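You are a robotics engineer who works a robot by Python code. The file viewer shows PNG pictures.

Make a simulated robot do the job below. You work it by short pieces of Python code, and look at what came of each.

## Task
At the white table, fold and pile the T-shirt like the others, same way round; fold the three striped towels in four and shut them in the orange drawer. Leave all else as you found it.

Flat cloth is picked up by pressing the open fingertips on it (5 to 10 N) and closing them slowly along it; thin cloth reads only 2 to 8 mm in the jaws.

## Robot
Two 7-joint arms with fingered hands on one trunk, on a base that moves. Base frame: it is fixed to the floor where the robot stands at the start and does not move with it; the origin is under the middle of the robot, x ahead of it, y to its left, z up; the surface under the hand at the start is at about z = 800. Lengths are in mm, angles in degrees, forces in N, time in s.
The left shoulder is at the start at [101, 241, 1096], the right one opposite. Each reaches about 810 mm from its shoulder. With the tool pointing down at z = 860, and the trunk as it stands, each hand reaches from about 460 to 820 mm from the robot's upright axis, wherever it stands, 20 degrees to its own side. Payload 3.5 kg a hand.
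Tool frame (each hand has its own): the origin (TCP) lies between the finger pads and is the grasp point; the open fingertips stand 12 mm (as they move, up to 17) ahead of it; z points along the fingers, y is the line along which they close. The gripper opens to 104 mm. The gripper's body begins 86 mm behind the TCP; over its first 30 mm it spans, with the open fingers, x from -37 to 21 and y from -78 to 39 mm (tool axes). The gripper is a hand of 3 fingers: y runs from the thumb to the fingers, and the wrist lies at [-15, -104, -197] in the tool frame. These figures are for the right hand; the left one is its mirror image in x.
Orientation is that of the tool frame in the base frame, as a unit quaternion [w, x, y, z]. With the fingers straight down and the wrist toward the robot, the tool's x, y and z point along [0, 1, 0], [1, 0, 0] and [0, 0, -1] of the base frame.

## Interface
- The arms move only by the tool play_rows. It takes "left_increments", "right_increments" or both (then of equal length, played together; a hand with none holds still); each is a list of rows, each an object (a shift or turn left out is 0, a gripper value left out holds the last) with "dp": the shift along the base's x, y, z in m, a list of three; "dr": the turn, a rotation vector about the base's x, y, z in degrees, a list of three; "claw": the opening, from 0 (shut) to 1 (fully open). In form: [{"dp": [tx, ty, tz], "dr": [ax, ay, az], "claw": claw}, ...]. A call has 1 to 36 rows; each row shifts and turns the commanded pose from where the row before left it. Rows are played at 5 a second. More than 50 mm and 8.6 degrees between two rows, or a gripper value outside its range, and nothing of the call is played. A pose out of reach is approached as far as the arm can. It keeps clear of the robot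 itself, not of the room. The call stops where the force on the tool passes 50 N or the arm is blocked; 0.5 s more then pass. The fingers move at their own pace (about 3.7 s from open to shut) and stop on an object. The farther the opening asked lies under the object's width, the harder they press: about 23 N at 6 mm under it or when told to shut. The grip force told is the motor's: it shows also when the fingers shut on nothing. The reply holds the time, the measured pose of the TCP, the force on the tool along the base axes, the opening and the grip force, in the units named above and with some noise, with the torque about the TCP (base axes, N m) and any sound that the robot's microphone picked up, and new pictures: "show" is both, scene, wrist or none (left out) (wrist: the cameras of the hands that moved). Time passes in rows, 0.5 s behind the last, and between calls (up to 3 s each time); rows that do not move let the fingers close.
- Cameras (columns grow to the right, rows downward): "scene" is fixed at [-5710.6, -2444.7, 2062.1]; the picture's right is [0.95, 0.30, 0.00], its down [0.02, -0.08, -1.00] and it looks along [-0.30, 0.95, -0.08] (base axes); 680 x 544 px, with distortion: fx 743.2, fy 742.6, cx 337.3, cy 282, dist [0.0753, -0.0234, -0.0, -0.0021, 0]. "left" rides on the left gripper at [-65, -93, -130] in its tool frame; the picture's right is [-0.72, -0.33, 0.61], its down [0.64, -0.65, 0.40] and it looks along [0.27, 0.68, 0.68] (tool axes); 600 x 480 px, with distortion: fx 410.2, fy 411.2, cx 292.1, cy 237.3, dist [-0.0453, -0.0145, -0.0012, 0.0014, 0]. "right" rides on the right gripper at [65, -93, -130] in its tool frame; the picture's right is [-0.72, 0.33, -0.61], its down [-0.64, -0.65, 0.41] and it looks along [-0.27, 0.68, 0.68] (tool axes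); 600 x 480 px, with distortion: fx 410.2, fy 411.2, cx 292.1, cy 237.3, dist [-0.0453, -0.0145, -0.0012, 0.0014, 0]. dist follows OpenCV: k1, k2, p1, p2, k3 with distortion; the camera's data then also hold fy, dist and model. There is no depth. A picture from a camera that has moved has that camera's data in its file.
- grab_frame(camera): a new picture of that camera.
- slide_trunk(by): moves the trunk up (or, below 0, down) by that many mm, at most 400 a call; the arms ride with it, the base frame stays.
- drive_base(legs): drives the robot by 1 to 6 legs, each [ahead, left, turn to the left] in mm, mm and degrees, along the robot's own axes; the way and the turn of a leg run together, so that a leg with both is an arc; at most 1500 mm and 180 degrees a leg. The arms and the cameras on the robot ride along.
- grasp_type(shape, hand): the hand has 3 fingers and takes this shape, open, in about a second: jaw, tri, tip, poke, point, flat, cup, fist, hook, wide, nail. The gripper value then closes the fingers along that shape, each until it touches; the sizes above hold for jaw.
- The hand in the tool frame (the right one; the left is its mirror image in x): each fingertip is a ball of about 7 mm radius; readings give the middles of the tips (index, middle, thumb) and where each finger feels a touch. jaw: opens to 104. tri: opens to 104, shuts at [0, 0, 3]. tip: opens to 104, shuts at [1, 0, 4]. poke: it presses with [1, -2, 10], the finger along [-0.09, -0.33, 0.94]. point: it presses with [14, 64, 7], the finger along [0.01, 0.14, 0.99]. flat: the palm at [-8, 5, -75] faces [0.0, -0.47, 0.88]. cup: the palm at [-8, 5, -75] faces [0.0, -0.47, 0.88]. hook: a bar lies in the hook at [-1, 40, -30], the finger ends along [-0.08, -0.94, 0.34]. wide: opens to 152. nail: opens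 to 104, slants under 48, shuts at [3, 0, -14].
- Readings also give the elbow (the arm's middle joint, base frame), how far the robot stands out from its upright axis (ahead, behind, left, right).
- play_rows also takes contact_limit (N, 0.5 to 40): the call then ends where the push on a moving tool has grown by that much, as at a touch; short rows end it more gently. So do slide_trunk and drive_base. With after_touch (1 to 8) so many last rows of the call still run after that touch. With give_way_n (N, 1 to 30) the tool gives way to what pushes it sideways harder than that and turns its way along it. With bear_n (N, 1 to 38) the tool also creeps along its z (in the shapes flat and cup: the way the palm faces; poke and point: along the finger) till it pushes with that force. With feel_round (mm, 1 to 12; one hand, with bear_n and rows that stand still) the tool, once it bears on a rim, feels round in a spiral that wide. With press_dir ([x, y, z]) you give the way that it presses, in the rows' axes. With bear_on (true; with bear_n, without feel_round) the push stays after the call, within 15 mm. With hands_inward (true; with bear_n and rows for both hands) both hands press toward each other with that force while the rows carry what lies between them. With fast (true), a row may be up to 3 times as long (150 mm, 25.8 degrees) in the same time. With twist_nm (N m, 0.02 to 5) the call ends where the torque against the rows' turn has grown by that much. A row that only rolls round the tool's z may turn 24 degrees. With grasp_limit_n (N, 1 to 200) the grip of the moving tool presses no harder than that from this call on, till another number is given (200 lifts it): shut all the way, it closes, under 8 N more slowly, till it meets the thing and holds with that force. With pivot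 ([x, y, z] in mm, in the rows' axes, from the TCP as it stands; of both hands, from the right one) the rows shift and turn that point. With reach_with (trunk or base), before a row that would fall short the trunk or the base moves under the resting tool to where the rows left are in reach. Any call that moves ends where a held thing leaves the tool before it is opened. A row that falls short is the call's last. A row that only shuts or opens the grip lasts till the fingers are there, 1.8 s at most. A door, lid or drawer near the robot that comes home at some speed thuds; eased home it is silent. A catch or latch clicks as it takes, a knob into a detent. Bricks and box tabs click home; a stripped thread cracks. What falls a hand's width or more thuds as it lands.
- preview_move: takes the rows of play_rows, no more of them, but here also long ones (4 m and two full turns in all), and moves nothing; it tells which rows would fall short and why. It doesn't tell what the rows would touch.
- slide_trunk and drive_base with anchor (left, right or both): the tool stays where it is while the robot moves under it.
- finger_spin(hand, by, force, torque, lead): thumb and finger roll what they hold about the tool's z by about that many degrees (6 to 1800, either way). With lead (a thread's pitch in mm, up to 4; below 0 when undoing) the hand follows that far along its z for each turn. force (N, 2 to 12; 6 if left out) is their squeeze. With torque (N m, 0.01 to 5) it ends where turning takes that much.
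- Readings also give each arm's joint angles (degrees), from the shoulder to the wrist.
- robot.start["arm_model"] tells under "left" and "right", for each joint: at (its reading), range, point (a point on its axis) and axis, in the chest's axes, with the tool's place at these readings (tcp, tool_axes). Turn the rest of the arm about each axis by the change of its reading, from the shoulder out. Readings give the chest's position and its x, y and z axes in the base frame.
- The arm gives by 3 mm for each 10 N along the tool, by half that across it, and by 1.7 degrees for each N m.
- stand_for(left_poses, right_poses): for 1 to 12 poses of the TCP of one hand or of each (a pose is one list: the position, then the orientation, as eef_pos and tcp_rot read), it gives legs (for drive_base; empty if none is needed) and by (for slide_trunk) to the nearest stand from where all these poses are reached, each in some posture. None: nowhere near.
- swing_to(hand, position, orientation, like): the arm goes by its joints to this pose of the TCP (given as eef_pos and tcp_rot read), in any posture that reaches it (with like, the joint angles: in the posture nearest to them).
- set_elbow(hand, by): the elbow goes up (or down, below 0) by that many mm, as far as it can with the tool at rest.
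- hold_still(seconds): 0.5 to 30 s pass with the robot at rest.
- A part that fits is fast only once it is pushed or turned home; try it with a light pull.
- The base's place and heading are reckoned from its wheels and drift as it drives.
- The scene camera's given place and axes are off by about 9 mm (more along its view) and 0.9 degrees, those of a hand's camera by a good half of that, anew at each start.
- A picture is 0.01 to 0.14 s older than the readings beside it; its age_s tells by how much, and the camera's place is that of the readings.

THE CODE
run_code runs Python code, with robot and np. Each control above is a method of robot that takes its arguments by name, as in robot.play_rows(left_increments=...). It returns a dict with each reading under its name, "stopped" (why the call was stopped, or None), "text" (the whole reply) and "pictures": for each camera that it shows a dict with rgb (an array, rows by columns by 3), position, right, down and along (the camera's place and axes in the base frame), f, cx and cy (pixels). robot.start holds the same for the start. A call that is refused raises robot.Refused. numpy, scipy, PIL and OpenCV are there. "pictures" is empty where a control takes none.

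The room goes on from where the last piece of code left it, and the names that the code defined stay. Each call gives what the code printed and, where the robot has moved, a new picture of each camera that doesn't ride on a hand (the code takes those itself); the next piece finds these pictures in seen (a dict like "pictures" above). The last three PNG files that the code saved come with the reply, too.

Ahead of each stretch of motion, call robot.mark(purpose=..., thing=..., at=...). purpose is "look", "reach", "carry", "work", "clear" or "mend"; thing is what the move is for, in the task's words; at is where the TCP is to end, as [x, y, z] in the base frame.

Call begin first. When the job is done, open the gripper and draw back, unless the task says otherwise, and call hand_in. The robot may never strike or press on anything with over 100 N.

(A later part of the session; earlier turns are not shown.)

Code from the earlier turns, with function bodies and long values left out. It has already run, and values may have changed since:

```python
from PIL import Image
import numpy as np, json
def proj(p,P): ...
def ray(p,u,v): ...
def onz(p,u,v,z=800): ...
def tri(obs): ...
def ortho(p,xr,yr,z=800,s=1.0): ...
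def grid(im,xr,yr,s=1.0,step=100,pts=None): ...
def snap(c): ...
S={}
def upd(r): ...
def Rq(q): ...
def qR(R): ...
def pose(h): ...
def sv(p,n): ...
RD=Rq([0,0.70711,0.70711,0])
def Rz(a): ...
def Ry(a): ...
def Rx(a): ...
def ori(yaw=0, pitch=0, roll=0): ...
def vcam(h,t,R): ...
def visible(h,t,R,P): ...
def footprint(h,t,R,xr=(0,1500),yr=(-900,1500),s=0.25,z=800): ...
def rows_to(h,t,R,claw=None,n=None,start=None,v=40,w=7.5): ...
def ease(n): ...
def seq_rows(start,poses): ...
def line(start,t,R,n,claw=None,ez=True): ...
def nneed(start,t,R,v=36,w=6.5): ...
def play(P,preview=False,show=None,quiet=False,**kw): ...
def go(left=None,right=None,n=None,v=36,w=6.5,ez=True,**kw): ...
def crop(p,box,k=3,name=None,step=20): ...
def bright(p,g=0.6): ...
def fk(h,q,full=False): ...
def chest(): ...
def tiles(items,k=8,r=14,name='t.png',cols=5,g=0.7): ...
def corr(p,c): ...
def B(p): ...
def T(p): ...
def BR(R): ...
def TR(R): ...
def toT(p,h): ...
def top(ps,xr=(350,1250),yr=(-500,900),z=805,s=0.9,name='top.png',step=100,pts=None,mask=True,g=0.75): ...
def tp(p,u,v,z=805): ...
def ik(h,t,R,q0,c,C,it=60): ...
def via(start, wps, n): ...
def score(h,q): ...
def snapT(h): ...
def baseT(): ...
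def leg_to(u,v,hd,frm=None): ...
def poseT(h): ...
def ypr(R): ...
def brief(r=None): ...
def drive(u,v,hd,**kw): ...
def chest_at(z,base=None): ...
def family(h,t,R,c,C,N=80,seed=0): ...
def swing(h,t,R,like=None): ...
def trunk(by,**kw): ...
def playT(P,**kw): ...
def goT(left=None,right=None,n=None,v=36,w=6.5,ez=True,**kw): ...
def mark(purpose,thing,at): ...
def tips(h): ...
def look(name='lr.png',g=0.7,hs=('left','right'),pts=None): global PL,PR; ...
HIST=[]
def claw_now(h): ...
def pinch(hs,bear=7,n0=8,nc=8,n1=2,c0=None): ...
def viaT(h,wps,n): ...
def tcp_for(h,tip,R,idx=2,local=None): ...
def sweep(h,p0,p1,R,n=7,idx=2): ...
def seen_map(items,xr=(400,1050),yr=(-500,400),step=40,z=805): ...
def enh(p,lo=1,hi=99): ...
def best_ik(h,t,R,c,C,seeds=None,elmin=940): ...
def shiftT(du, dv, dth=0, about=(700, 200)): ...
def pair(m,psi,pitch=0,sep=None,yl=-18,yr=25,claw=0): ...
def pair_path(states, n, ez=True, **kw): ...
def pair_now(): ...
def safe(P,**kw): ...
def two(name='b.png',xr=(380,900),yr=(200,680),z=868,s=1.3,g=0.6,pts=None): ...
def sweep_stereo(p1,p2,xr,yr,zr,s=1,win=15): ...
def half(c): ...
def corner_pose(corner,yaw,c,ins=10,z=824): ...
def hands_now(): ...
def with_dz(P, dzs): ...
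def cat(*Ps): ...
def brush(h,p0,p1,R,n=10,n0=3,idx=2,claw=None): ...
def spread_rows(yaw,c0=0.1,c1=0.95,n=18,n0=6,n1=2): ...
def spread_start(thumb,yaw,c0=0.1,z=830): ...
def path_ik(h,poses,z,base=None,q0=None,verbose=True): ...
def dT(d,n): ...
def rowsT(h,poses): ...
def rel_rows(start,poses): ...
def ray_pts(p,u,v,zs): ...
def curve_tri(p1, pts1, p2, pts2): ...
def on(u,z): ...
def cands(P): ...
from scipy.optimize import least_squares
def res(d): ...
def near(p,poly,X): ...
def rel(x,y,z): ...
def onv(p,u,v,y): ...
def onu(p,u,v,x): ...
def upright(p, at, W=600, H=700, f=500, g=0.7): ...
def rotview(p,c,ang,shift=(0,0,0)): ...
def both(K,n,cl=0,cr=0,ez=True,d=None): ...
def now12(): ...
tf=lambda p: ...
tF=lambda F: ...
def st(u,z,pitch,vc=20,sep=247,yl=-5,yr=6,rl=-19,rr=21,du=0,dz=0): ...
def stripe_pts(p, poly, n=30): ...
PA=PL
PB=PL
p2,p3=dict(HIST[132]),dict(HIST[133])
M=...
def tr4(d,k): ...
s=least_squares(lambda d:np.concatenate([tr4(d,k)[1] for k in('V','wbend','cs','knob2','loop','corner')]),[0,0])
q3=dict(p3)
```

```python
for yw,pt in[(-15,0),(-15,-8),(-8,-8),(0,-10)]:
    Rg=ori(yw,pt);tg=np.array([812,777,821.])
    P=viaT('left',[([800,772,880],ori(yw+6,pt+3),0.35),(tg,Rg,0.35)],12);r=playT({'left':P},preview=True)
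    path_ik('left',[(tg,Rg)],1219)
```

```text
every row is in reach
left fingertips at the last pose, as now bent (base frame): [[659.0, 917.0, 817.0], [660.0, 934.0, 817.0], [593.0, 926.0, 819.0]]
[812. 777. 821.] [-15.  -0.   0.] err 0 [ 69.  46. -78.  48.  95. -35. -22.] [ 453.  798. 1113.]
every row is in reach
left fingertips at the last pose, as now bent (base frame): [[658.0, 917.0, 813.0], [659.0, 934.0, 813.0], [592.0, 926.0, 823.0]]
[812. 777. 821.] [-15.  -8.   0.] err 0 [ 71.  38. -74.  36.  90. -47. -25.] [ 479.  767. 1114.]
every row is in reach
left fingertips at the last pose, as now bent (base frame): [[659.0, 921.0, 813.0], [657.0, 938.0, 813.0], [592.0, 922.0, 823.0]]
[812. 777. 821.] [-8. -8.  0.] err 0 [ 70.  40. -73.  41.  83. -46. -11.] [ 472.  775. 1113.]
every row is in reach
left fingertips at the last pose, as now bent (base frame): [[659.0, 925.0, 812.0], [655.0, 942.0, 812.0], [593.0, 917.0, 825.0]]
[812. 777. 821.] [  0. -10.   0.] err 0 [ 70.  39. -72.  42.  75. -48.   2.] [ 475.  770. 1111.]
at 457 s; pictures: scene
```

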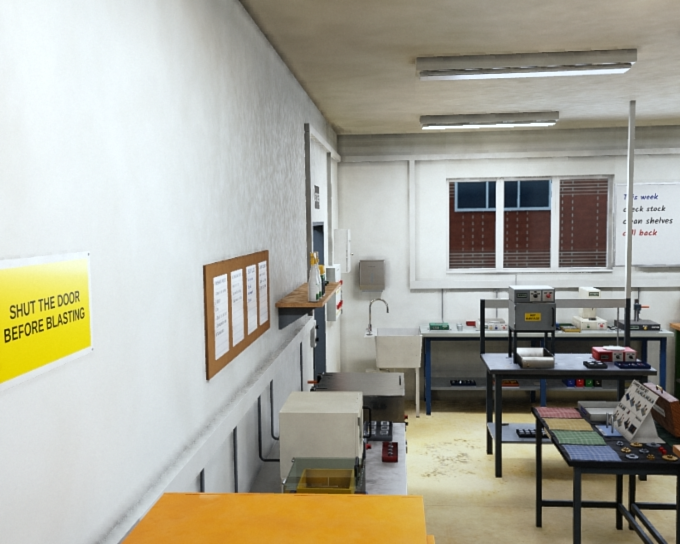

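```python
Rg=ori(-15,-8);tg=np.array([812,777,823.])
mark('reach','purple striped towel',tg)
r=safe({'left':viaT('left',[([795,770,890],ori(-5,-2),0.35),(tg+[3,0,38],Rg,0.35)],10)})
look('a.png',hs=('left',),pts=[[823,794,832],[802,787,812],[801,739,840]]);PC=PL;crop(bright(PL,.55),(200,220,480,480),3,'c.png');print(tips('left'))
```

```text
left [814.3 776.9 861.2] ypr [-15.2  -7.9  -0.1] F [ 0.1 -0.1  0. ] w 35.1 gf 0.1 q [72, 42, -67, 44, 83, -53, -19] elb [ 472.  783. 1124.]
right [696.5 135.  935.7] ypr [14.5  5.1  4.9] F [-0.5  0.   0.1] w 24.6 gf 0.1 q [32, 41, -24, 116, 40, -75, 25] elb [ 372.  -71. 1016.]
t 459.6 base [182.9 360.7   0.3] trunk [-313.0, 441.0] chest [ 227.8  359.8 1218.5] tilt 6.7 out [700.0, 240.0, 510.0, 510.0]
   left joints allow a turn about the tool's z of [10.0, -90.0]
[[836.2 764.7 853.5]
 [840.1 781.6 853.4]
 [789.  783.6 862. ]]
at 460 s; pictures: scene, a.png, c.png
```

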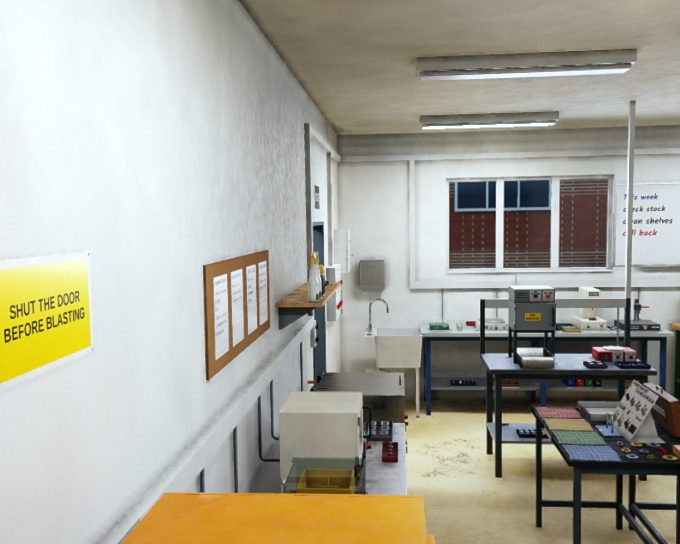

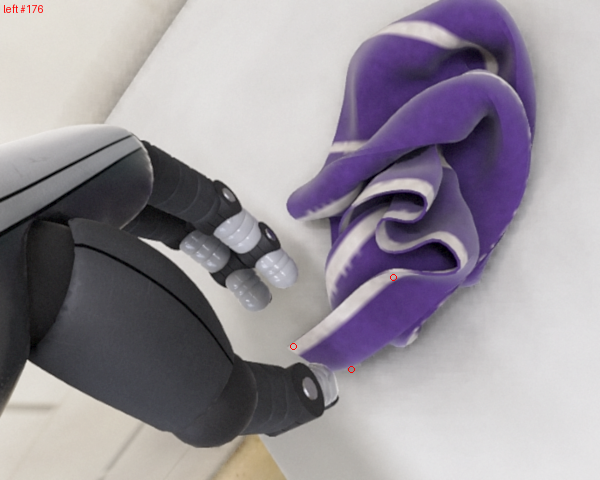

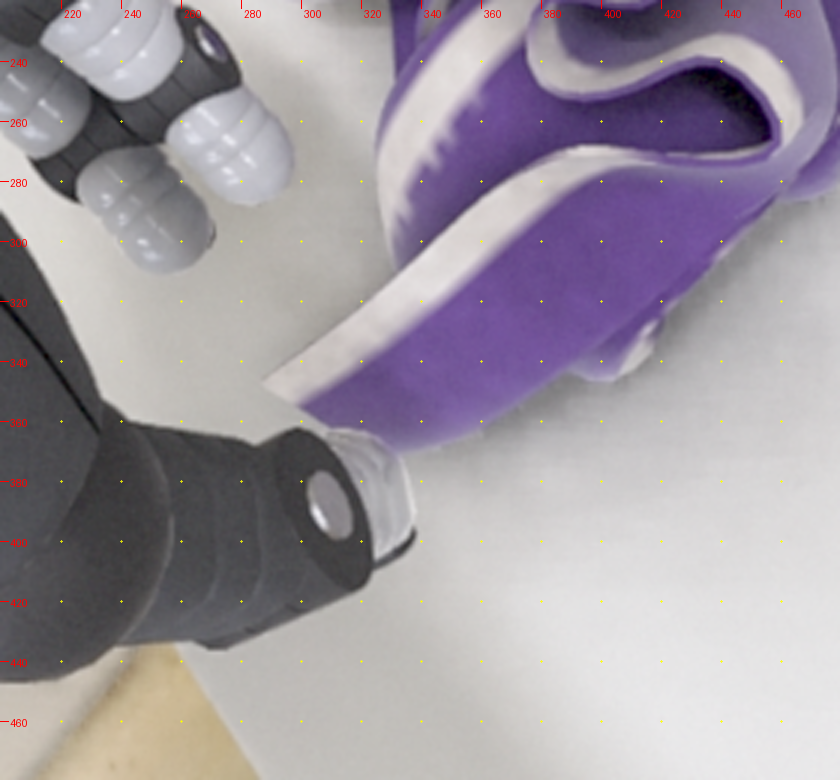

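```python
print(tri([(PB,307,289),(PC,287,347)]),tri([(PB,310.5,298),(PC,299,354)]))
curve_tri(PC,[(326,280),(332,305),(345,250)],PB,[(353,278),(356,262),(365,250),(385,242)])
tg=np.array([814,780,823.])
r=safe({'left':line(poseT('left'),tg,Rg,5,0.35)},contact_limit=5)
look('a.png',hs=('left',));print(tips('left'))
```

```text
(array([828.3, 798.7, 827. ]), [array([ 0. , -0.4]), array([0.2, 0.6])]) (array([822.4, 797.6, 823.7]), [array([ 0.1, -0.6]), array([0.3, 0.9])])
(326, 280) [839. 762. 819.] 0.4
(332, 305) [832. 771. 811.] 4.6
(345, 250) [829. 743. 838.] 0.2
left [814.  778.9 823.1] ypr [-15.2  -8.3  -0.3] F [-0.1 -0.2  0.6] w 35.1 gf 0.1 q [69, 37, -65, 34, 85, -50, -27] elb [ 482.  760. 1108.]
right [696.7 134.8 935.4] ypr [14.5  5.1  4.9] F [-0.3  0.3 -0.4] w 24.6 gf 0.1 q [32, 41, -24, 116, 40, -75, 25] elb [ 372.  -71. 1016.]
t 461.5 base [182.9 360.7   0.3] trunk [-313.0, 441.0] chest [ 228.1  359.8 1218.5] tilt 6.7 out [700.0, 240.0, 500.0, 510.0]
   left joints allow a turn about the tool's z of [0.0, -80.0]
[[835.9 766.6 815.3]
 [839.8 783.5 815.1]
 [788.8 785.5 824.1]]
at 462 s; pictures: scene, a.png
```

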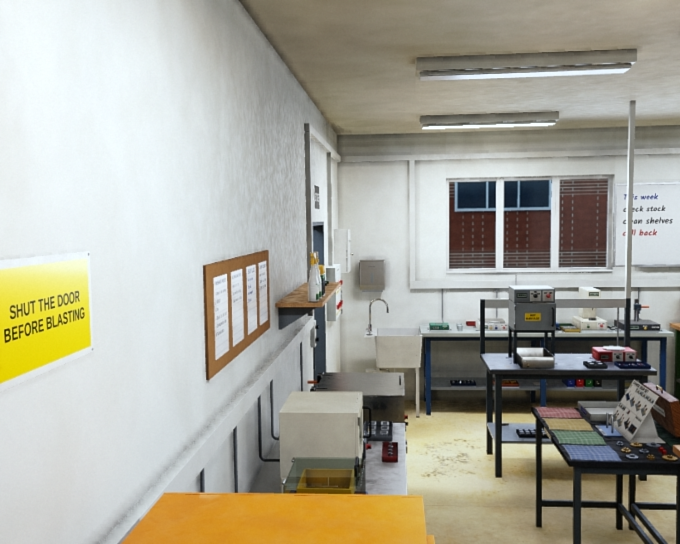

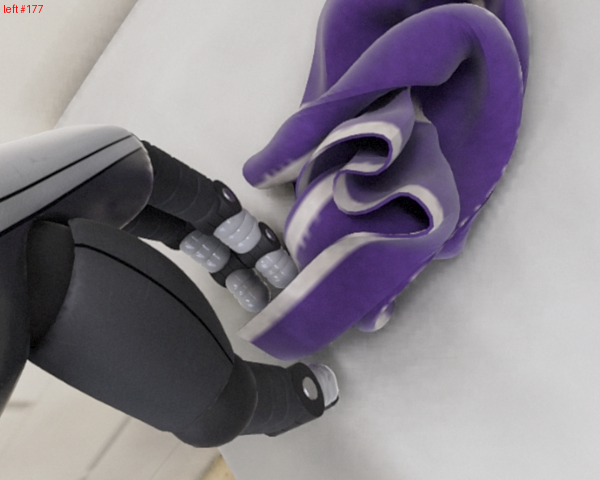

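```python
a=poseT('left')
P=line(a,[814,783,822],Rg,2,0.35)
P+=[(np.array([814,783,822])+np.array([-4,1,3])*(i+1)/7,Rg,0.35*(1-(i+1)/7)) for i in range(7)]+[(np.array([810,784,825.]),Rg,0.0)]*2
r=playT({'left':P});look('a.png',hs=('left',));crop(bright(PL,.55),(200,220,480,480),3,'c.png');print(tips('left'))
```

```text
left [810.1 784.5 825. ] ypr [-14.9  -8.2   0.3] F [-0.2  0.1  0.5] w 5.5 gf 23.3 q [69, 39, -65, 37, 84, -50, -25] elb [ 475.  770. 1108.]
right [696.7 134.8 935.5] ypr [14.5  5.1  4.9] F [-0.5  0.4 -0.4] w 24.6 gf 0.1 q [32, 41, -24, 116, 40, -75, 25] elb [ 372.  -71. 1016.]
t 464.9 base [182.9 360.7   0.3] trunk [-313.0, 441.0] chest [ 228.   359.8 1218.5] tilt 6.7 out [680.0, 240.0, 500.0, 510.0]
   left_mean force [-0.13, 0.27, 0.07]
   right_mean force [-0.36, 0.1, -0.33]
   left joints allow a turn about the tool's z of [0.0, -80.0]
[[813.6 774.5 821.2]
 [819.8 792.4 823.7]
 [809.2 784.7 825.3]]
at 465 s; pictures: scene, a.png, c.png
```

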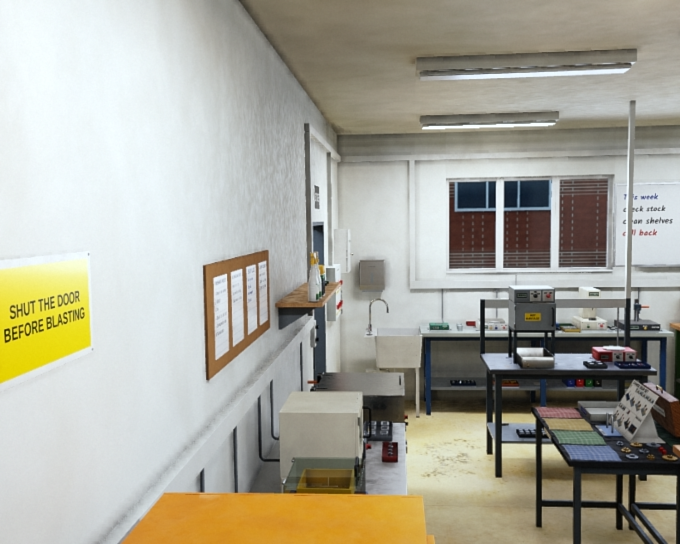

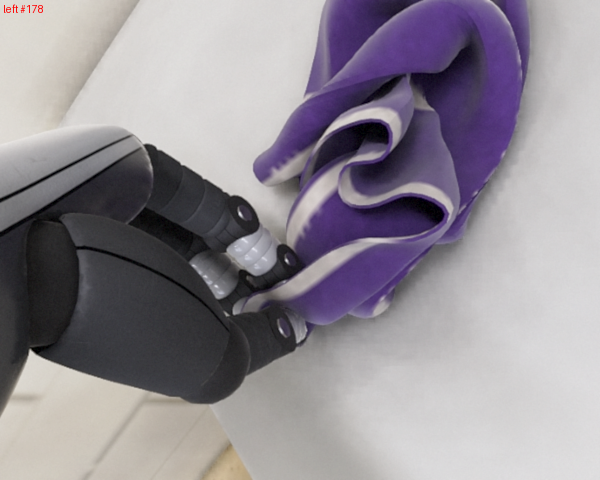

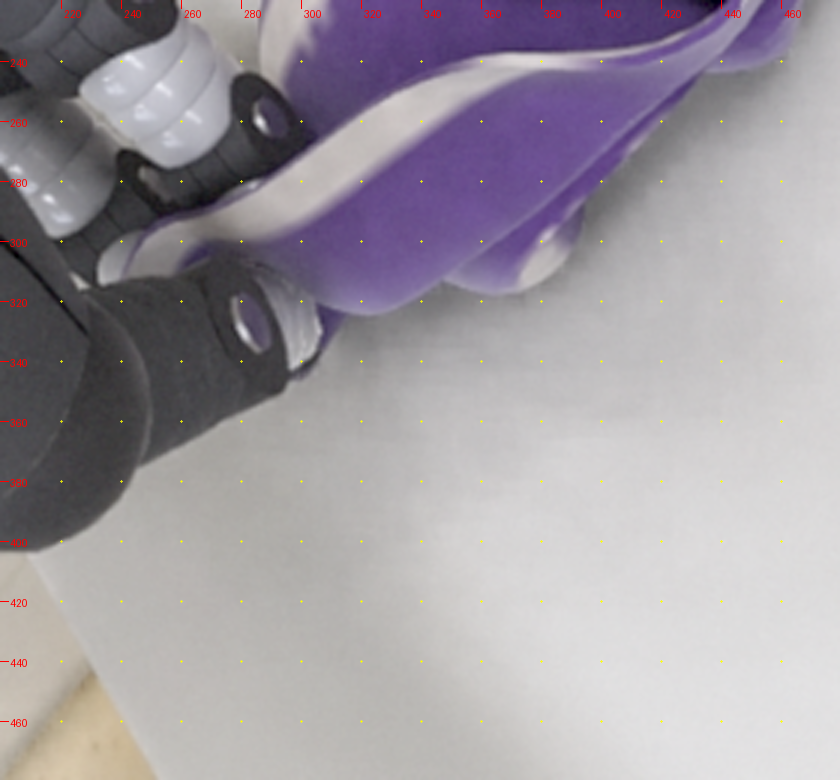

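```python
mark('carry','purple striped towel',[520,190,1320])
PLp=viaT('left',[([815,765,920],ori(-15,-3),0),([815,730,1100],ori(-15,6,-5),0),([790,690,1270],ori(-18,14,-12),0),(rel(550,220,1335),ori(-22,16,-15),0),(rel(510,90,1335),ori(-25,16,-15),0)],34)
PRp=viaT('right',[(rel(400,-210,1050),ori(10,28,85),0.38)],34)
r=playT({'left':PLp,'right':PRp},preview=True)
print([q[0].round().tolist() for q in PLp[18::2]])
```

```text
every row is in reach
left fingertips at the last pose, as now bent (base frame): [[586.0, 572.0, 1336.0], [592.0, 591.0, 1332.0], [581.0, 583.0, 1335.0]]
right fingertips at the last pose, as now bent (base frame): [[556.0, 275.0, 1064.0], [564.0, 276.0, 1049.0], [526.0, 260.0, 1040.0]]
[[800.0, 706.0, 1239.0], [785.0, 682.0, 1281.0], [763.0, 646.0, 1311.0], [742.0, 605.0, 1329.0], [724.0, 565.0, 1338.0], [712.0, 527.0, 1340.0], [703.0, 494.0, 1339.0], [695.0, 465.0, 1336.0]]
at 465 s; pictures: scene
```

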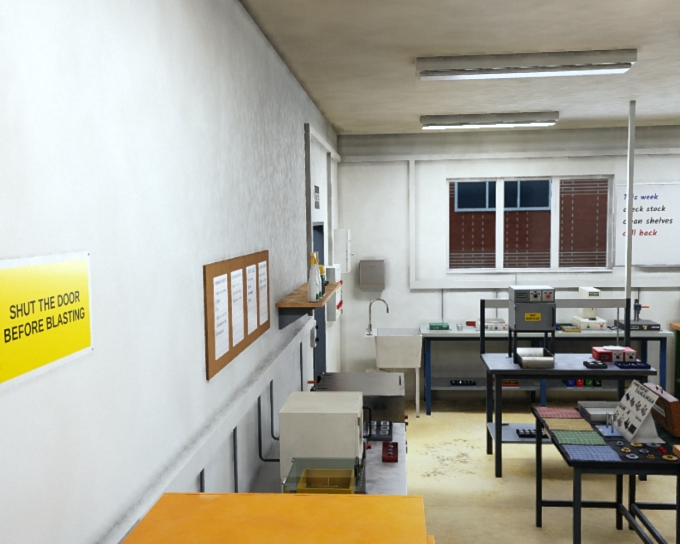

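```python
r=safe({'left':PLp,'right':PRp});look('a.png')
if S['left_gripper_width']>=0 and not r['stopped']:
    U=upright(PR,rel(510,90,1150));Image.fromarray(U['rgb']).save('c.png')
```

```text
left [ 691.7  454.  1335.3] ypr [-24.7  16.3 -15.1] F [ 0.4 -1.1 -0.8] w 2.1 gf 23.2 q [112, 38, -57, 97, 86, -80, 42] elb [ 487.  766. 1301.]
right [ 583.5  152.8 1049.7] ypr [ 9.8 27.9 84.9] F [ 0.8  1.7 -1.9] w 37.6 gf 0.0 q [2, 26, 14, 106, 125, -67, -13] elb [253. -22. 949.]
t 472.4 base [182.9 360.7   0.3] trunk [-313.0, 441.0] chest [ 227.6  360.  1219.6] tilt 6.7 out [560.0, 240.0, 480.0, 470.0]
   left joints allow a turn about the tool's z of [100.0, -120.0]
   right joints allow a turn about the tool's z of [210.0, -100.0]
at 474 s; pictures: scene, a.png, c.png
```

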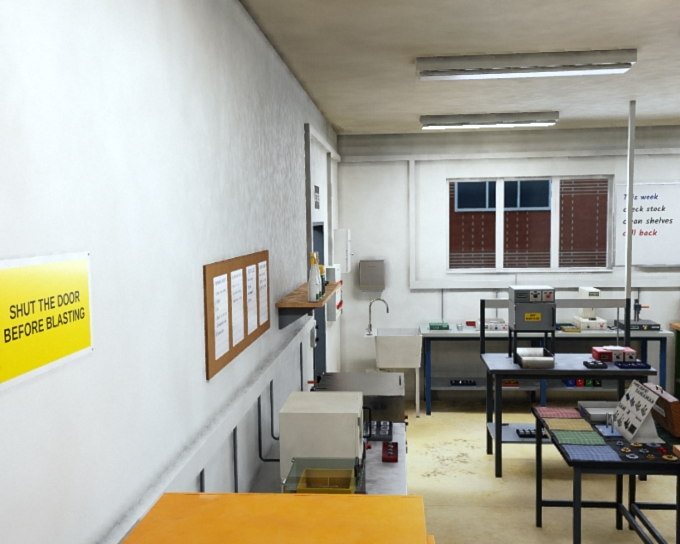

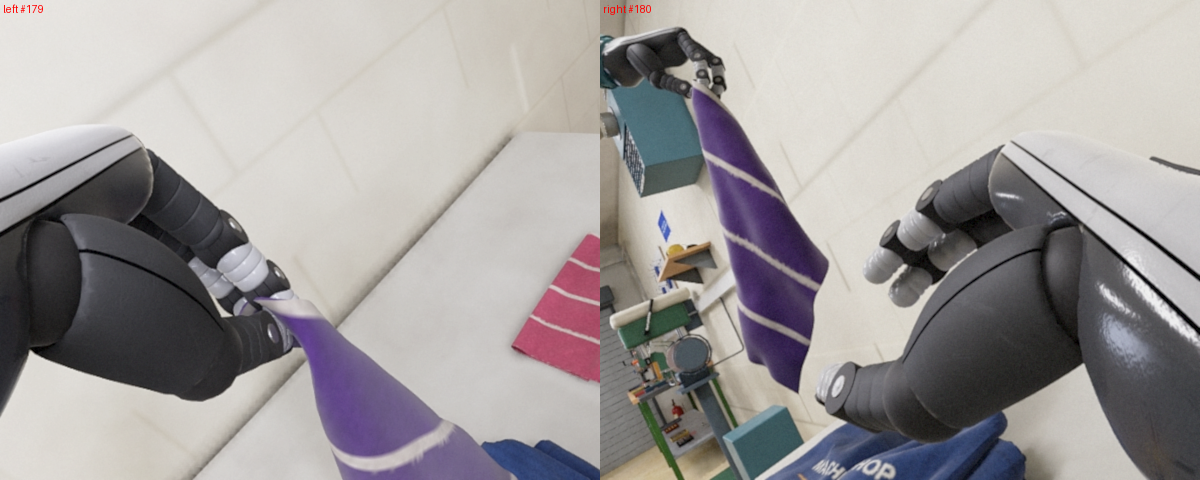

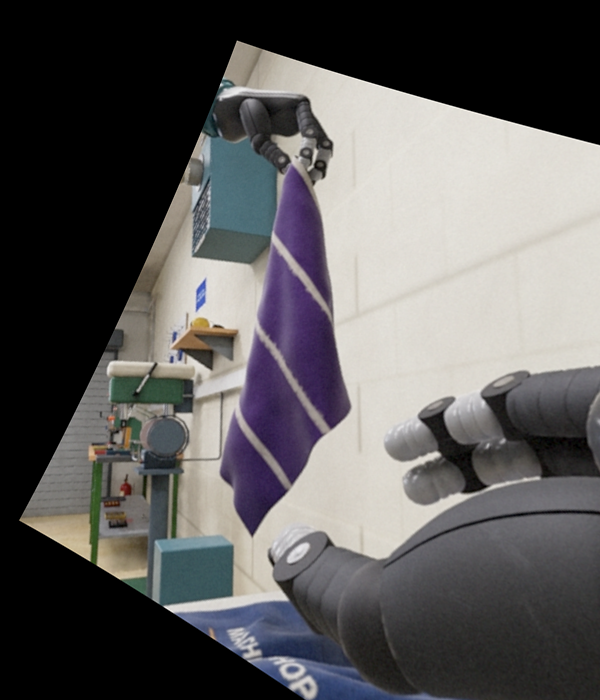

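```python
def tw(yaw,tilt,side=0): return Ry(-tilt)*Rx(side)*Rz(yaw)*RD
for tilt,z,x in[(30,1300,500),(40,1300,500),(20,1280,450)]:
    print(tilt,z,x);path_ik('left',[(rel(x,90,z),tw(y,tilt)) for y in(-30,-60,-90,-120,-150,-180,-210)],1219)
crop(bright(PR,.55),(70,60,250,410),3,'a.png')
```

```text
30 1300 500
[ 682.  453. 1300.] [-34.  26.  16.] err 0 [116.  39. -67. 118.  64. -82.  45.] [ 480.  770. 1311.]
[ 682.  453. 1300.] [-63.  14.  27.] err 0 [115.  40. -65. 108.  84. -72.   5.] [ 476.  779. 1306.]
[ 682.  453. 1300.] [-90.  -0.  30.] err 0 [115.  35. -64.  94. 102. -79. -34.] [ 490.  755. 1312.]
[ 682.  453. 1300.] [-117.  -14.   27.] err 0 [117.  25. -64.  76. 112. -96. -66.] [ 506.  709. 1329.]
[ 682.  453. 1300.] [-146.  -26.   16.] err 0 [ 122.   15.  -70.   60.  115. -112.  -95.] [ 510.  655. 1355.]
[ 682.  453. 1300.] [-180.  -30.    0.] err 0 [ 142.    5. -112.   50.  140. -112. -136.] [ 469.  600. 1422.]
[ 682.  453. 1300.] [146. -26. -16.] err 0 [ 150.   -6. -133.   51.  145. -112. -169.] [ 439.  552. 1446.]
40 1300 500
[ 682.  453. 1300.] [-37.  34.  23.] err 0 [114.  41. -69. 126.  52. -80.  49.] [ 476.  781. 1301.]
[ 682.  453. 1300.] [-66.  19.  36.] err 0 [116.  45. -69. 117.  74. -65.   9.] [ 462.  795. 1305.]
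[ 682.  453. 1300.] [-90.  -0.  40.] err 0 [118.  40. -69. 103.  98. -70. -33.] [ 472.  778. 1316.]
[ 682.  453. 1300.] [-114.  -19.   36.] err 0 [120.  31. -69.  88. 109. -86. -65.] [ 490.  737. 1335.]
[ 682.  453. 1300.] [-143.  -34.   23.] err 0 [ 124.   21.  -72.   74.  112. -104.  -93.] [ 501.  685. 1357.]
[ 682.  453. 1300.] [-180.  -40.    0.] err 0 [ 133.   13.  -87.   66.  117. -112. -121.] [ 488.  642. 1395.]
[ 682.  453. 1300.] [143. -34. -23.] err 0 [ 144.    6. -106.   66.  120. -112. -150.] [ 459.  606. 1432.]
20 1280 450
[ 632.  453. 1280.] [-32.  17.  10.] err 0 [117.  39. -65. 121.  75. -88.  50.] [ 477.  771. 1317.]
[ 632.  453. 1280.] [-62.  10.  17.] err 0 [113.  41. -61. 113.  91. -80.  12.] [ 476.  780. 1300.]
[ 632.  453. 1280.] [-90.  -0.  20.] err 0 [111.  36. -59.  99. 107. -85. -25.] [ 492.  759. 1297.]
[ 632.  453. 1280.] [-118.  -10.   17.] err 0 [ 112.   27.  -58.   84.  116. -100.  -55.] [ 512.  716. 1307.]
[ 632.  453. 1280.] [-148.  -17.   10.] err 0 [ 121.   19.  -71.   69.  126. -112.  -85.] [ 511.  675. 1344.]
[ 632.  453. 1280.] [-180.  -20.    0.] err 0 [ 144.    8. -115.   61.  151. -112. -130.] [ 462.  619. 1429.]
[ 632.  453. 1280.] [148. -17. -10.] err 1 [ 155.   -5. -138.   62.  157. -112. -169.] [ 421.  556. 1460.]
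at 474 s; pictures: a.png
```

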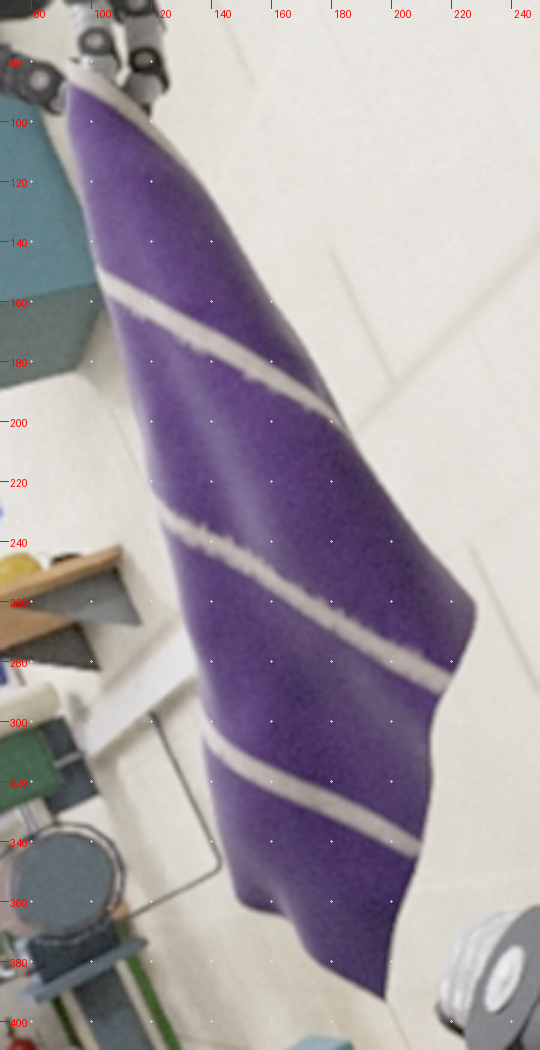

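```python
r=drive(-25,122,0)
mark('reach','purple striped towel: second corner',rel(490,30,1070))
PLp=viaT('left',[(rel(510,70,1315),tw(-70,30),0),(rel(510,50,1300),tw(-125,36),0)],20)
r=safe({'left':PLp});look();PR0=PR
U=upright(PR,rel(510,50,1120),f=600);Image.fromarray(U['rgb']).save('c.png')
```

```text
left [ 483.1  221.2 1335.2] ypr [-25.1  16.4 -15. ] F [ 0.6 -1.4 -1. ] w 2.1 gf 23.1 q [112, 38, -57, 97, 86, -79, 42] elb [ 280.  535. 1301.]
right [ 372.8  -78.9 1049.7] ypr [ 9.5 27.8 85. ] F [ 0.3  1.5 -1.7] w 37.6 gf 0.1 q [2, 27, 14, 106, 125, -67, -13] elb [  41. -251.  949.]
t 479.9 base [-23.4 129.4  -0.5] trunk [-314.0, 440.0] chest [  18.2  130.3 1219.7] tilt 6.7 out [560.0, 240.0, 480.0, 470.0]
left [ 487.5  176.  1299.9] ypr [-119.4  -19.6   30.9] F [-1.  -1.7 -1.5] w 2.1 gf 23.4 q [115, 18, -60, 75, 102, -96, -68] elb [ 314.  438. 1325.]
right [ 372.9  -78.8 1049.5] ypr [ 9.5 27.8 85. ] F [ 0.8  1.4 -1.2] w 37.6 gf 0.0 q [2, 26, 14, 106, 125, -67, -13] elb [  41. -251.  950.]
t 486.0 base [-23.8 129.1  -0.4] trunk [-314.0, 440.0] chest [  18.   130.3 1220.5] tilt 6.7 out [530.0, 240.0, 390.0, 470.0]
   left joints allow a turn about the tool's z of [100.0, -230.0]
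at 486 s; pictures: scene, lr.png, c.png
```

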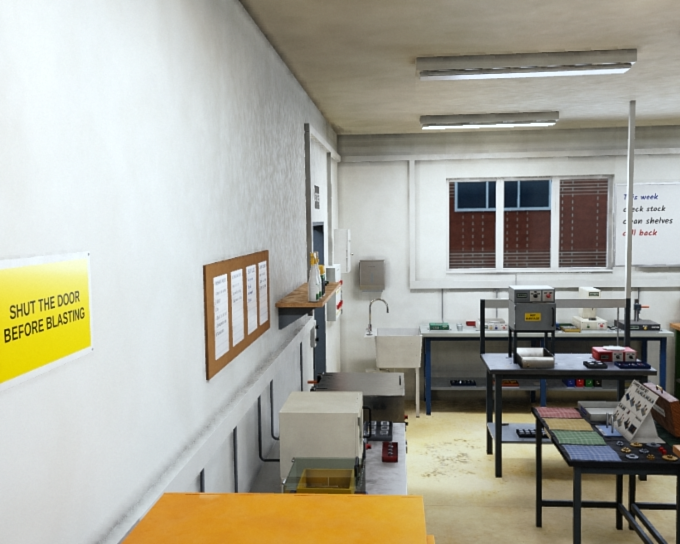

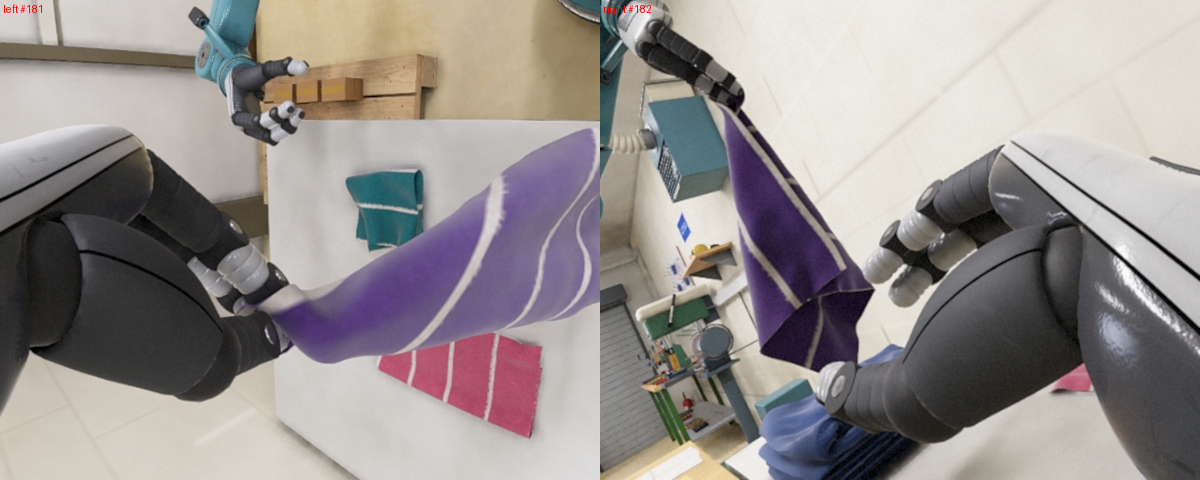

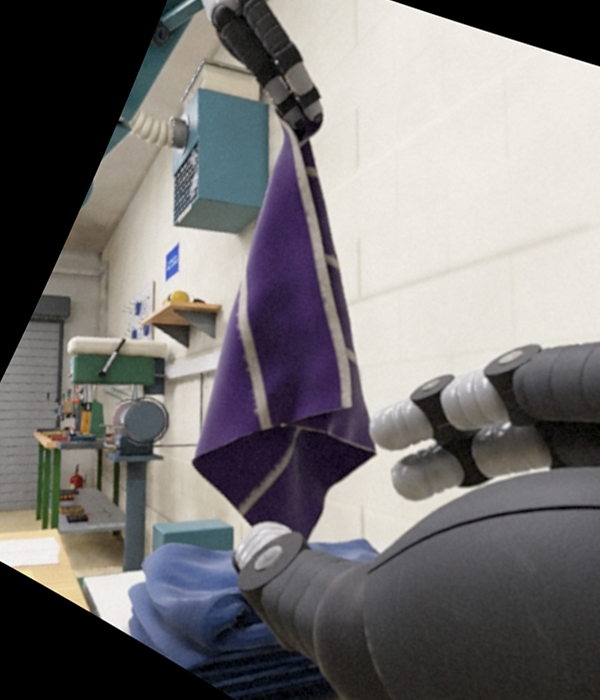

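```python
crop(bright(PR,.5),(110,180,300,390),5,'a.png',step=10)
o=np.array(PR['position']);Ah=poseT('left')[0]
d=ray(PR,246,268);print([((o+d*t).round().tolist(),int(np.linalg.norm(o+d*t-Ah))) for t in(360,400,440,480)])
Rg=ori(5,8,105);zz=Rg.apply([0,0,1]);Bg=np.array([490,135,1085.])
r=safe({'right':line(poseT('right'),Bg-zz*170+[-15,0,0],Rg,9,0.35)});look();PR1=PR
crop(bright(PR,.5),(30,200,330,480),3,'c.png')
```

```text
[([473.0, 82.0, 1077.0], 242), ([494.0, 116.0, 1077.0], 230), ([515.0, 150.0, 1077.0], 225), ([536.0, 184.0, 1078.0], 227)]
left [ 487.5  176.1 1300. ] ypr [-119.4  -19.6   30.9] F [-0.7 -1.9 -1.1] w 2.1 gf 23.0 q [115, 18, -60, 75, 102, -96, -68] elb [ 314.  438. 1325.]
right [ 495.9  -28.2 1041.9] ypr [  5.    8.1 105. ] F [ 0.8  2.  -2.4] w 36.3 gf 0.1 q [22, 18, -1, 83, 123, -59, 2] elb [ 139. -206.  950.]
t 488.5 base [-23.8 129.1  -0.4] trunk [-314.0, 440.0] chest [  18.1  130.4 1220.5] tilt 6.7 out [590.0, 240.0, 390.0, 410.0]
   right joints allow a turn about the tool's z of [140.0, -70.0]
at 489 s; pictures: scene, a.png, lr.png, c.png
```

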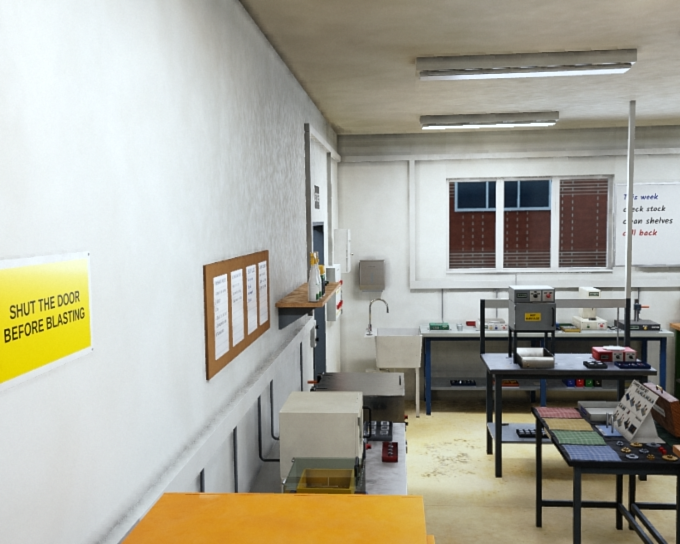

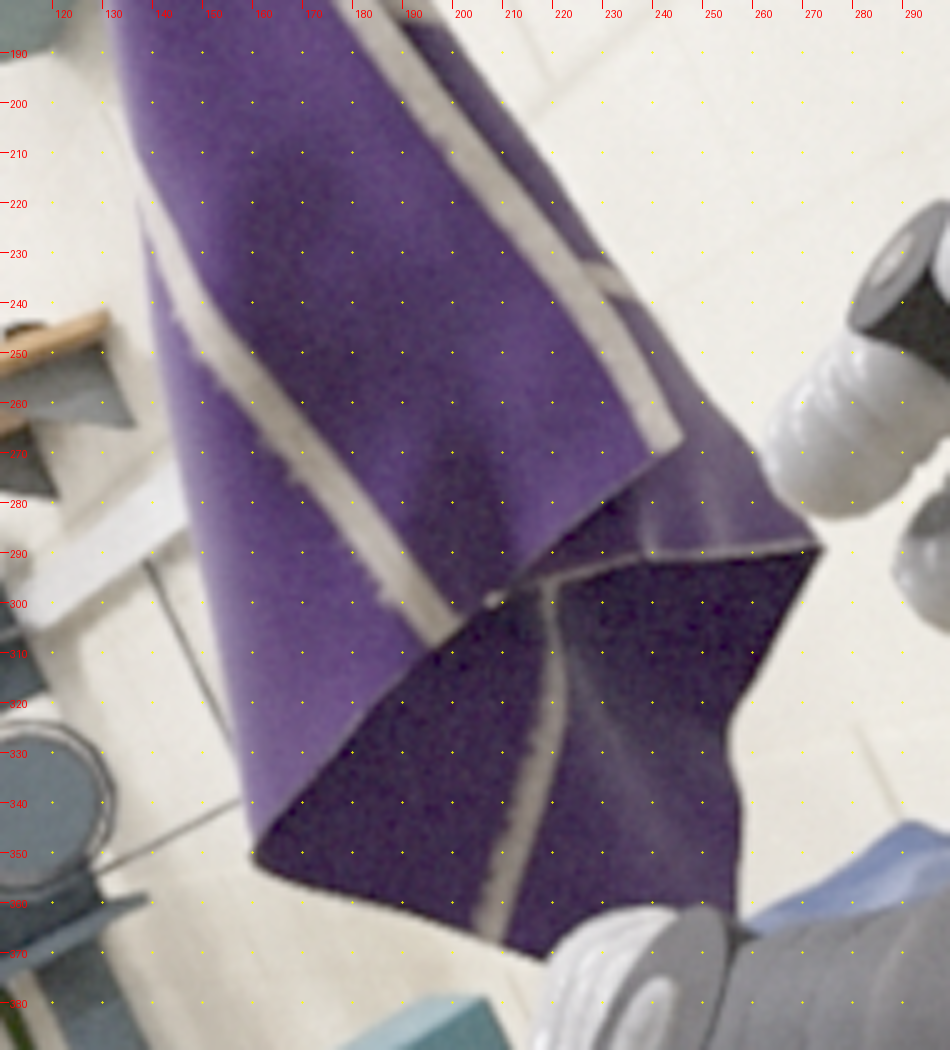

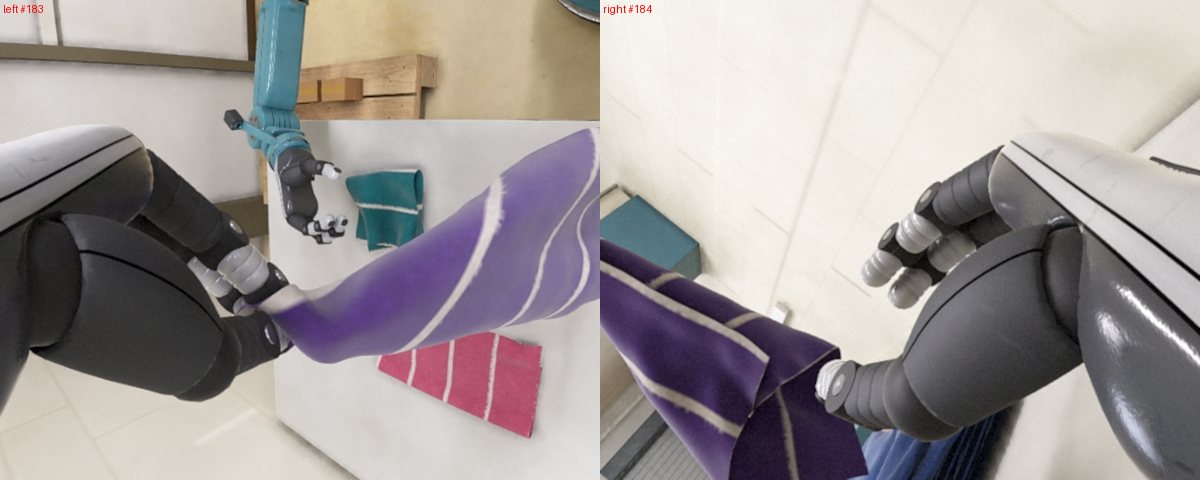

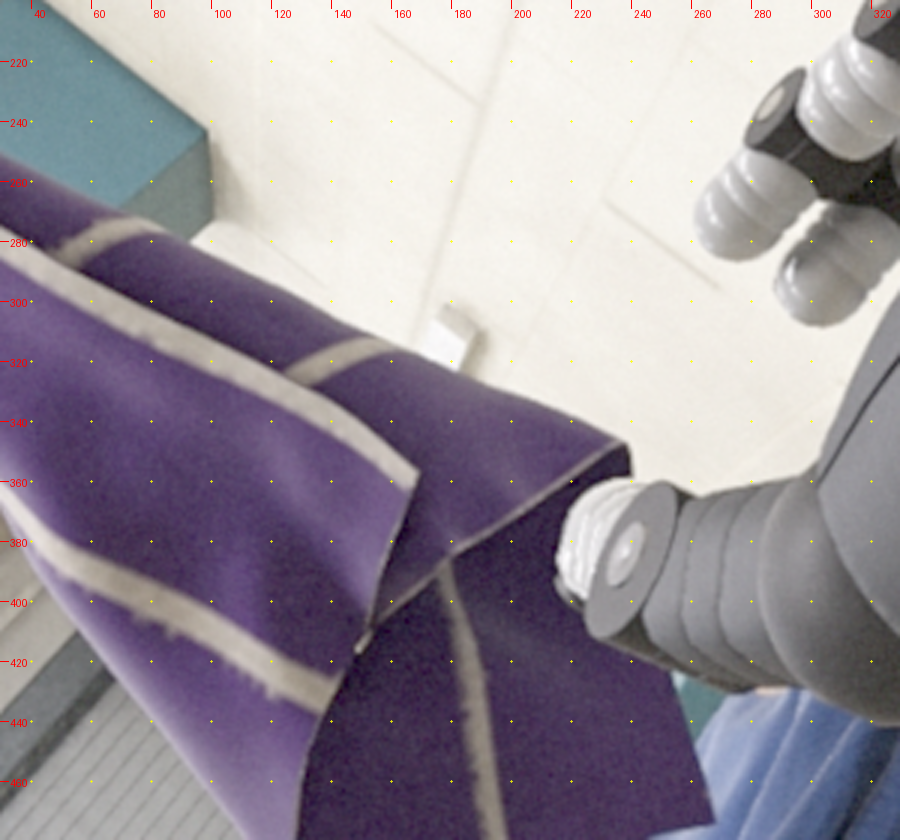

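```python
for nm,a,b in[('B',(246,267.5),(169,357)),('stripe end',(199,307),(139,432)),('D',(207,300),(149,416)),('Dsil',(274,289),(238,347)),('kink',(240,290),(180,385))]:
    print(nm,tri([(PR0,*a),(PR1,*b)]))
curve_tri(PR1,[(169,357),(163,375),(156,395),(152,410),(139,432)],PR0,[(246,267.5),(230,279),(214,293),(199,307),(180,326),(160,350)])
curve_tri(PR1,[(150,414),(165,397),(180,385),(200,372),(220,358),(236,347)],PR0,[(207,300),(220,295),(240,290),(258,290),(274,289)])
curve_tri(PR1,[(169,357),(145,337),(110,317),(60,291)],PR0,[(246,267.5),(235,248),(222,228),(200,201),(180,176)])
curve_tri(PR1,[(130,326),(145,318),(157,314)],PR0,[(226,233),(236,238)])
```

```text
B (array([ 504.4,  132.7, 1077.9]), [array([-0.1, -0.2]), array([0.2, 0.2])])
stripe end (array([ 457.7,  171.4, 1062.1]), [array([-0.1, -0.2]), array([0.1, 0.1])])
D (array([ 471.6,  177.3, 1064.2]), [array([0.1, 0.3]), array([-0.3, -0.3])])
Dsil (array([ 571. ,  202. , 1038.4]), [array([0.2, 0.6]), array([-0.6, -0.6])])
kink (array([ 498.3,  152.4, 1059.2]), [array([-0.,  0.]), array([-0.1, -0.1])])
(169, 357) [ 505.  133. 1078.] 0.5
(163, 375) [ 497.  155. 1074.] 0.1
(156, 395) [ 486.  171. 1070.] 0.1
(152, 410) [ 478.  188. 1065.] 0.1
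(139, 432) [ 457.  169. 1062.] 0.1
(150, 414) [ 474.  180. 1064.] 0.1
(165, 397) [ 491.  183. 1063.] 0.3
(180, 385) [ 539.  319. 1061.] 0.1
(200, 372) [ 519.  166. 1053.] 0.1
(220, 358) [ 546.  185. 1046.] 0.1
(236, 347) [ 568.  197. 1039.] 0.2
(169, 357) [ 505.  133. 1078.] 0.3
(145, 337) [ 508.  142. 1103.] 0.1
(110, 317) [ 505.  147. 1134.] 0.2
(60, 291) [ 500.  162. 1181.] 0.3
(130, 326) [ 507.  140. 1117.] 0.0
(145, 318) [ 529.  171. 1118.] 0.1
(157, 314) [ 543.  188. 1115.] 0.1
at 489 s; pictures: none, as the robot has not moved
```

```python
Rg=ori(18,0,100);zz=Rg.apply([0,0,1]);yy=Rg.apply([0,1,0])
tg=np.array([501,150,1088.])
mark('reach','purple striped towel: second corner',tg)
r=safe({'right':viaT('right',[(tg-zz*75,Rg,0.3),(tg-zz*35,Rg,0.3)],9)});look('a.png',hs=('right',),pts=[[504,133,1078]])
t,R=poseT('right');print(R.inv().apply(tri([(PR0,246,267.5),(PR1,169,357)])[0]-t))
```

```text
left [ 487.4  175.9 1300. ] ypr [-119.4  -19.6   30.9] F [-0.6 -1.6 -1. ] w 2.1 gf 23.1 q [115, 18, -60, 74, 102, -96, -68] elb [ 314.  438. 1325.]
right [ 510.9  117.8 1081.5] ypr [ 17.8  -0.3 100.1] F [ 0.9  1.3 -1.8] w 29.4 gf 0.0 q [37, 14, -22, 84, 110, -50, 22] elb [ 207. -177.  976.]
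t 490.8 base [-23.8 129.   -0.4] trunk [-314.0, 440.0] chest [  18.3  130.4 1219.5] tilt 6.7 out [600.0, 240.0, 390.0, 370.0]
   right joints allow a turn about the tool's z of [110.0, -70.0]
[-6.4 -1.6 15.2]
at 491 s; pictures: scene, a.png
```

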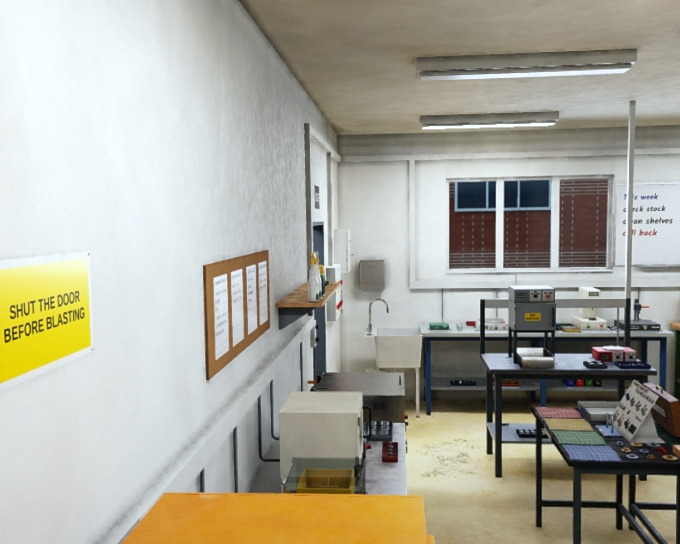

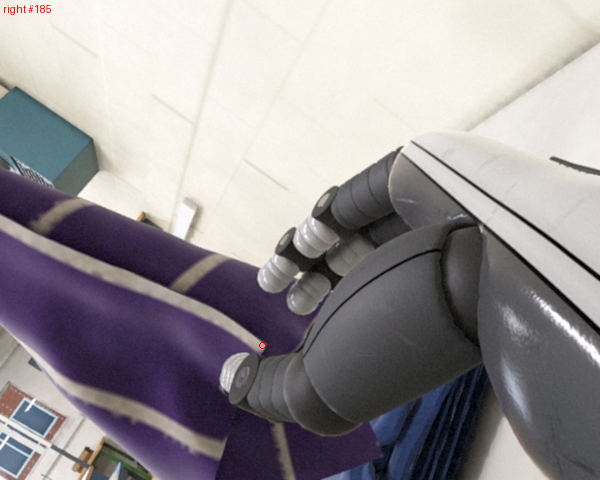

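```python
r=safe({'right':line(poseT('right'),tg+[-1,0,1],Rg,5,0.3)});look('a.png',hs=('right',))
t=poseT('right')[0];r=playT({'right':[(tg+[-1,0,1],Rg,0.0)]*4});look('c.png');crop(bright(PR,.5),(130,200,400,480),3,'d.png')
```

```text
left [ 487.4  176.  1300.1] ypr [-119.4  -19.6   30.9] F [-1.  -1.9 -1.2] w 2.1 gf 23.3 q [115, 18, -60, 74, 102, -96, -68] elb [ 314.  438. 1325.]
right [ 499.9  149.3 1089.1] ypr [ 18.2   0.3 100. ] F [ 0.8  1.4 -2. ] w 29.4 gf 0.1 q [37, 12, -24, 86, 107, -47, 24] elb [ 208. -164.  973.]
t 492.2 base [-23.8 129.   -0.4] trunk [-314.0, 440.0] chest [  18.3  130.4 1219.5] tilt 6.7 out [590.0, 240.0, 390.0, 360.0]
   right joints allow a turn about the tool's z of [120.0, -70.0]
left [ 487.4  176.  1300. ] ypr [-119.4  -19.6   30.9] F [-0.9 -1.5 -1. ] w 2.1 gf 23.1 q [115, 18, -60, 74, 102, -96, -68] elb [ 314.  438. 1325.]
right [ 500.1  150.3 1089. ] ypr [ 17.8  -0.3 100.1] F [ 0.8  1.4 -1.9] w 0.0 gf 0.1 q [37, 13, -25, 87, 106, -46, 26] elb [ 207. -165.  973.]
t 493.8 base [-23.8 129.   -0.4] trunk [-314.0, 440.0] chest [  18.3  130.4 1219.5] tilt 6.7 out [590.0, 240.0, 390.0, 360.0]
   left_mean force [-0.33, -1.9, -1.16]
   right_mean force [0.47, 1.71, -2.06]
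   right joints allow a turn about the tool's z of [120.0, -70.0]
at 495 s; pictures: scene, a.png, c.png, d.png
```

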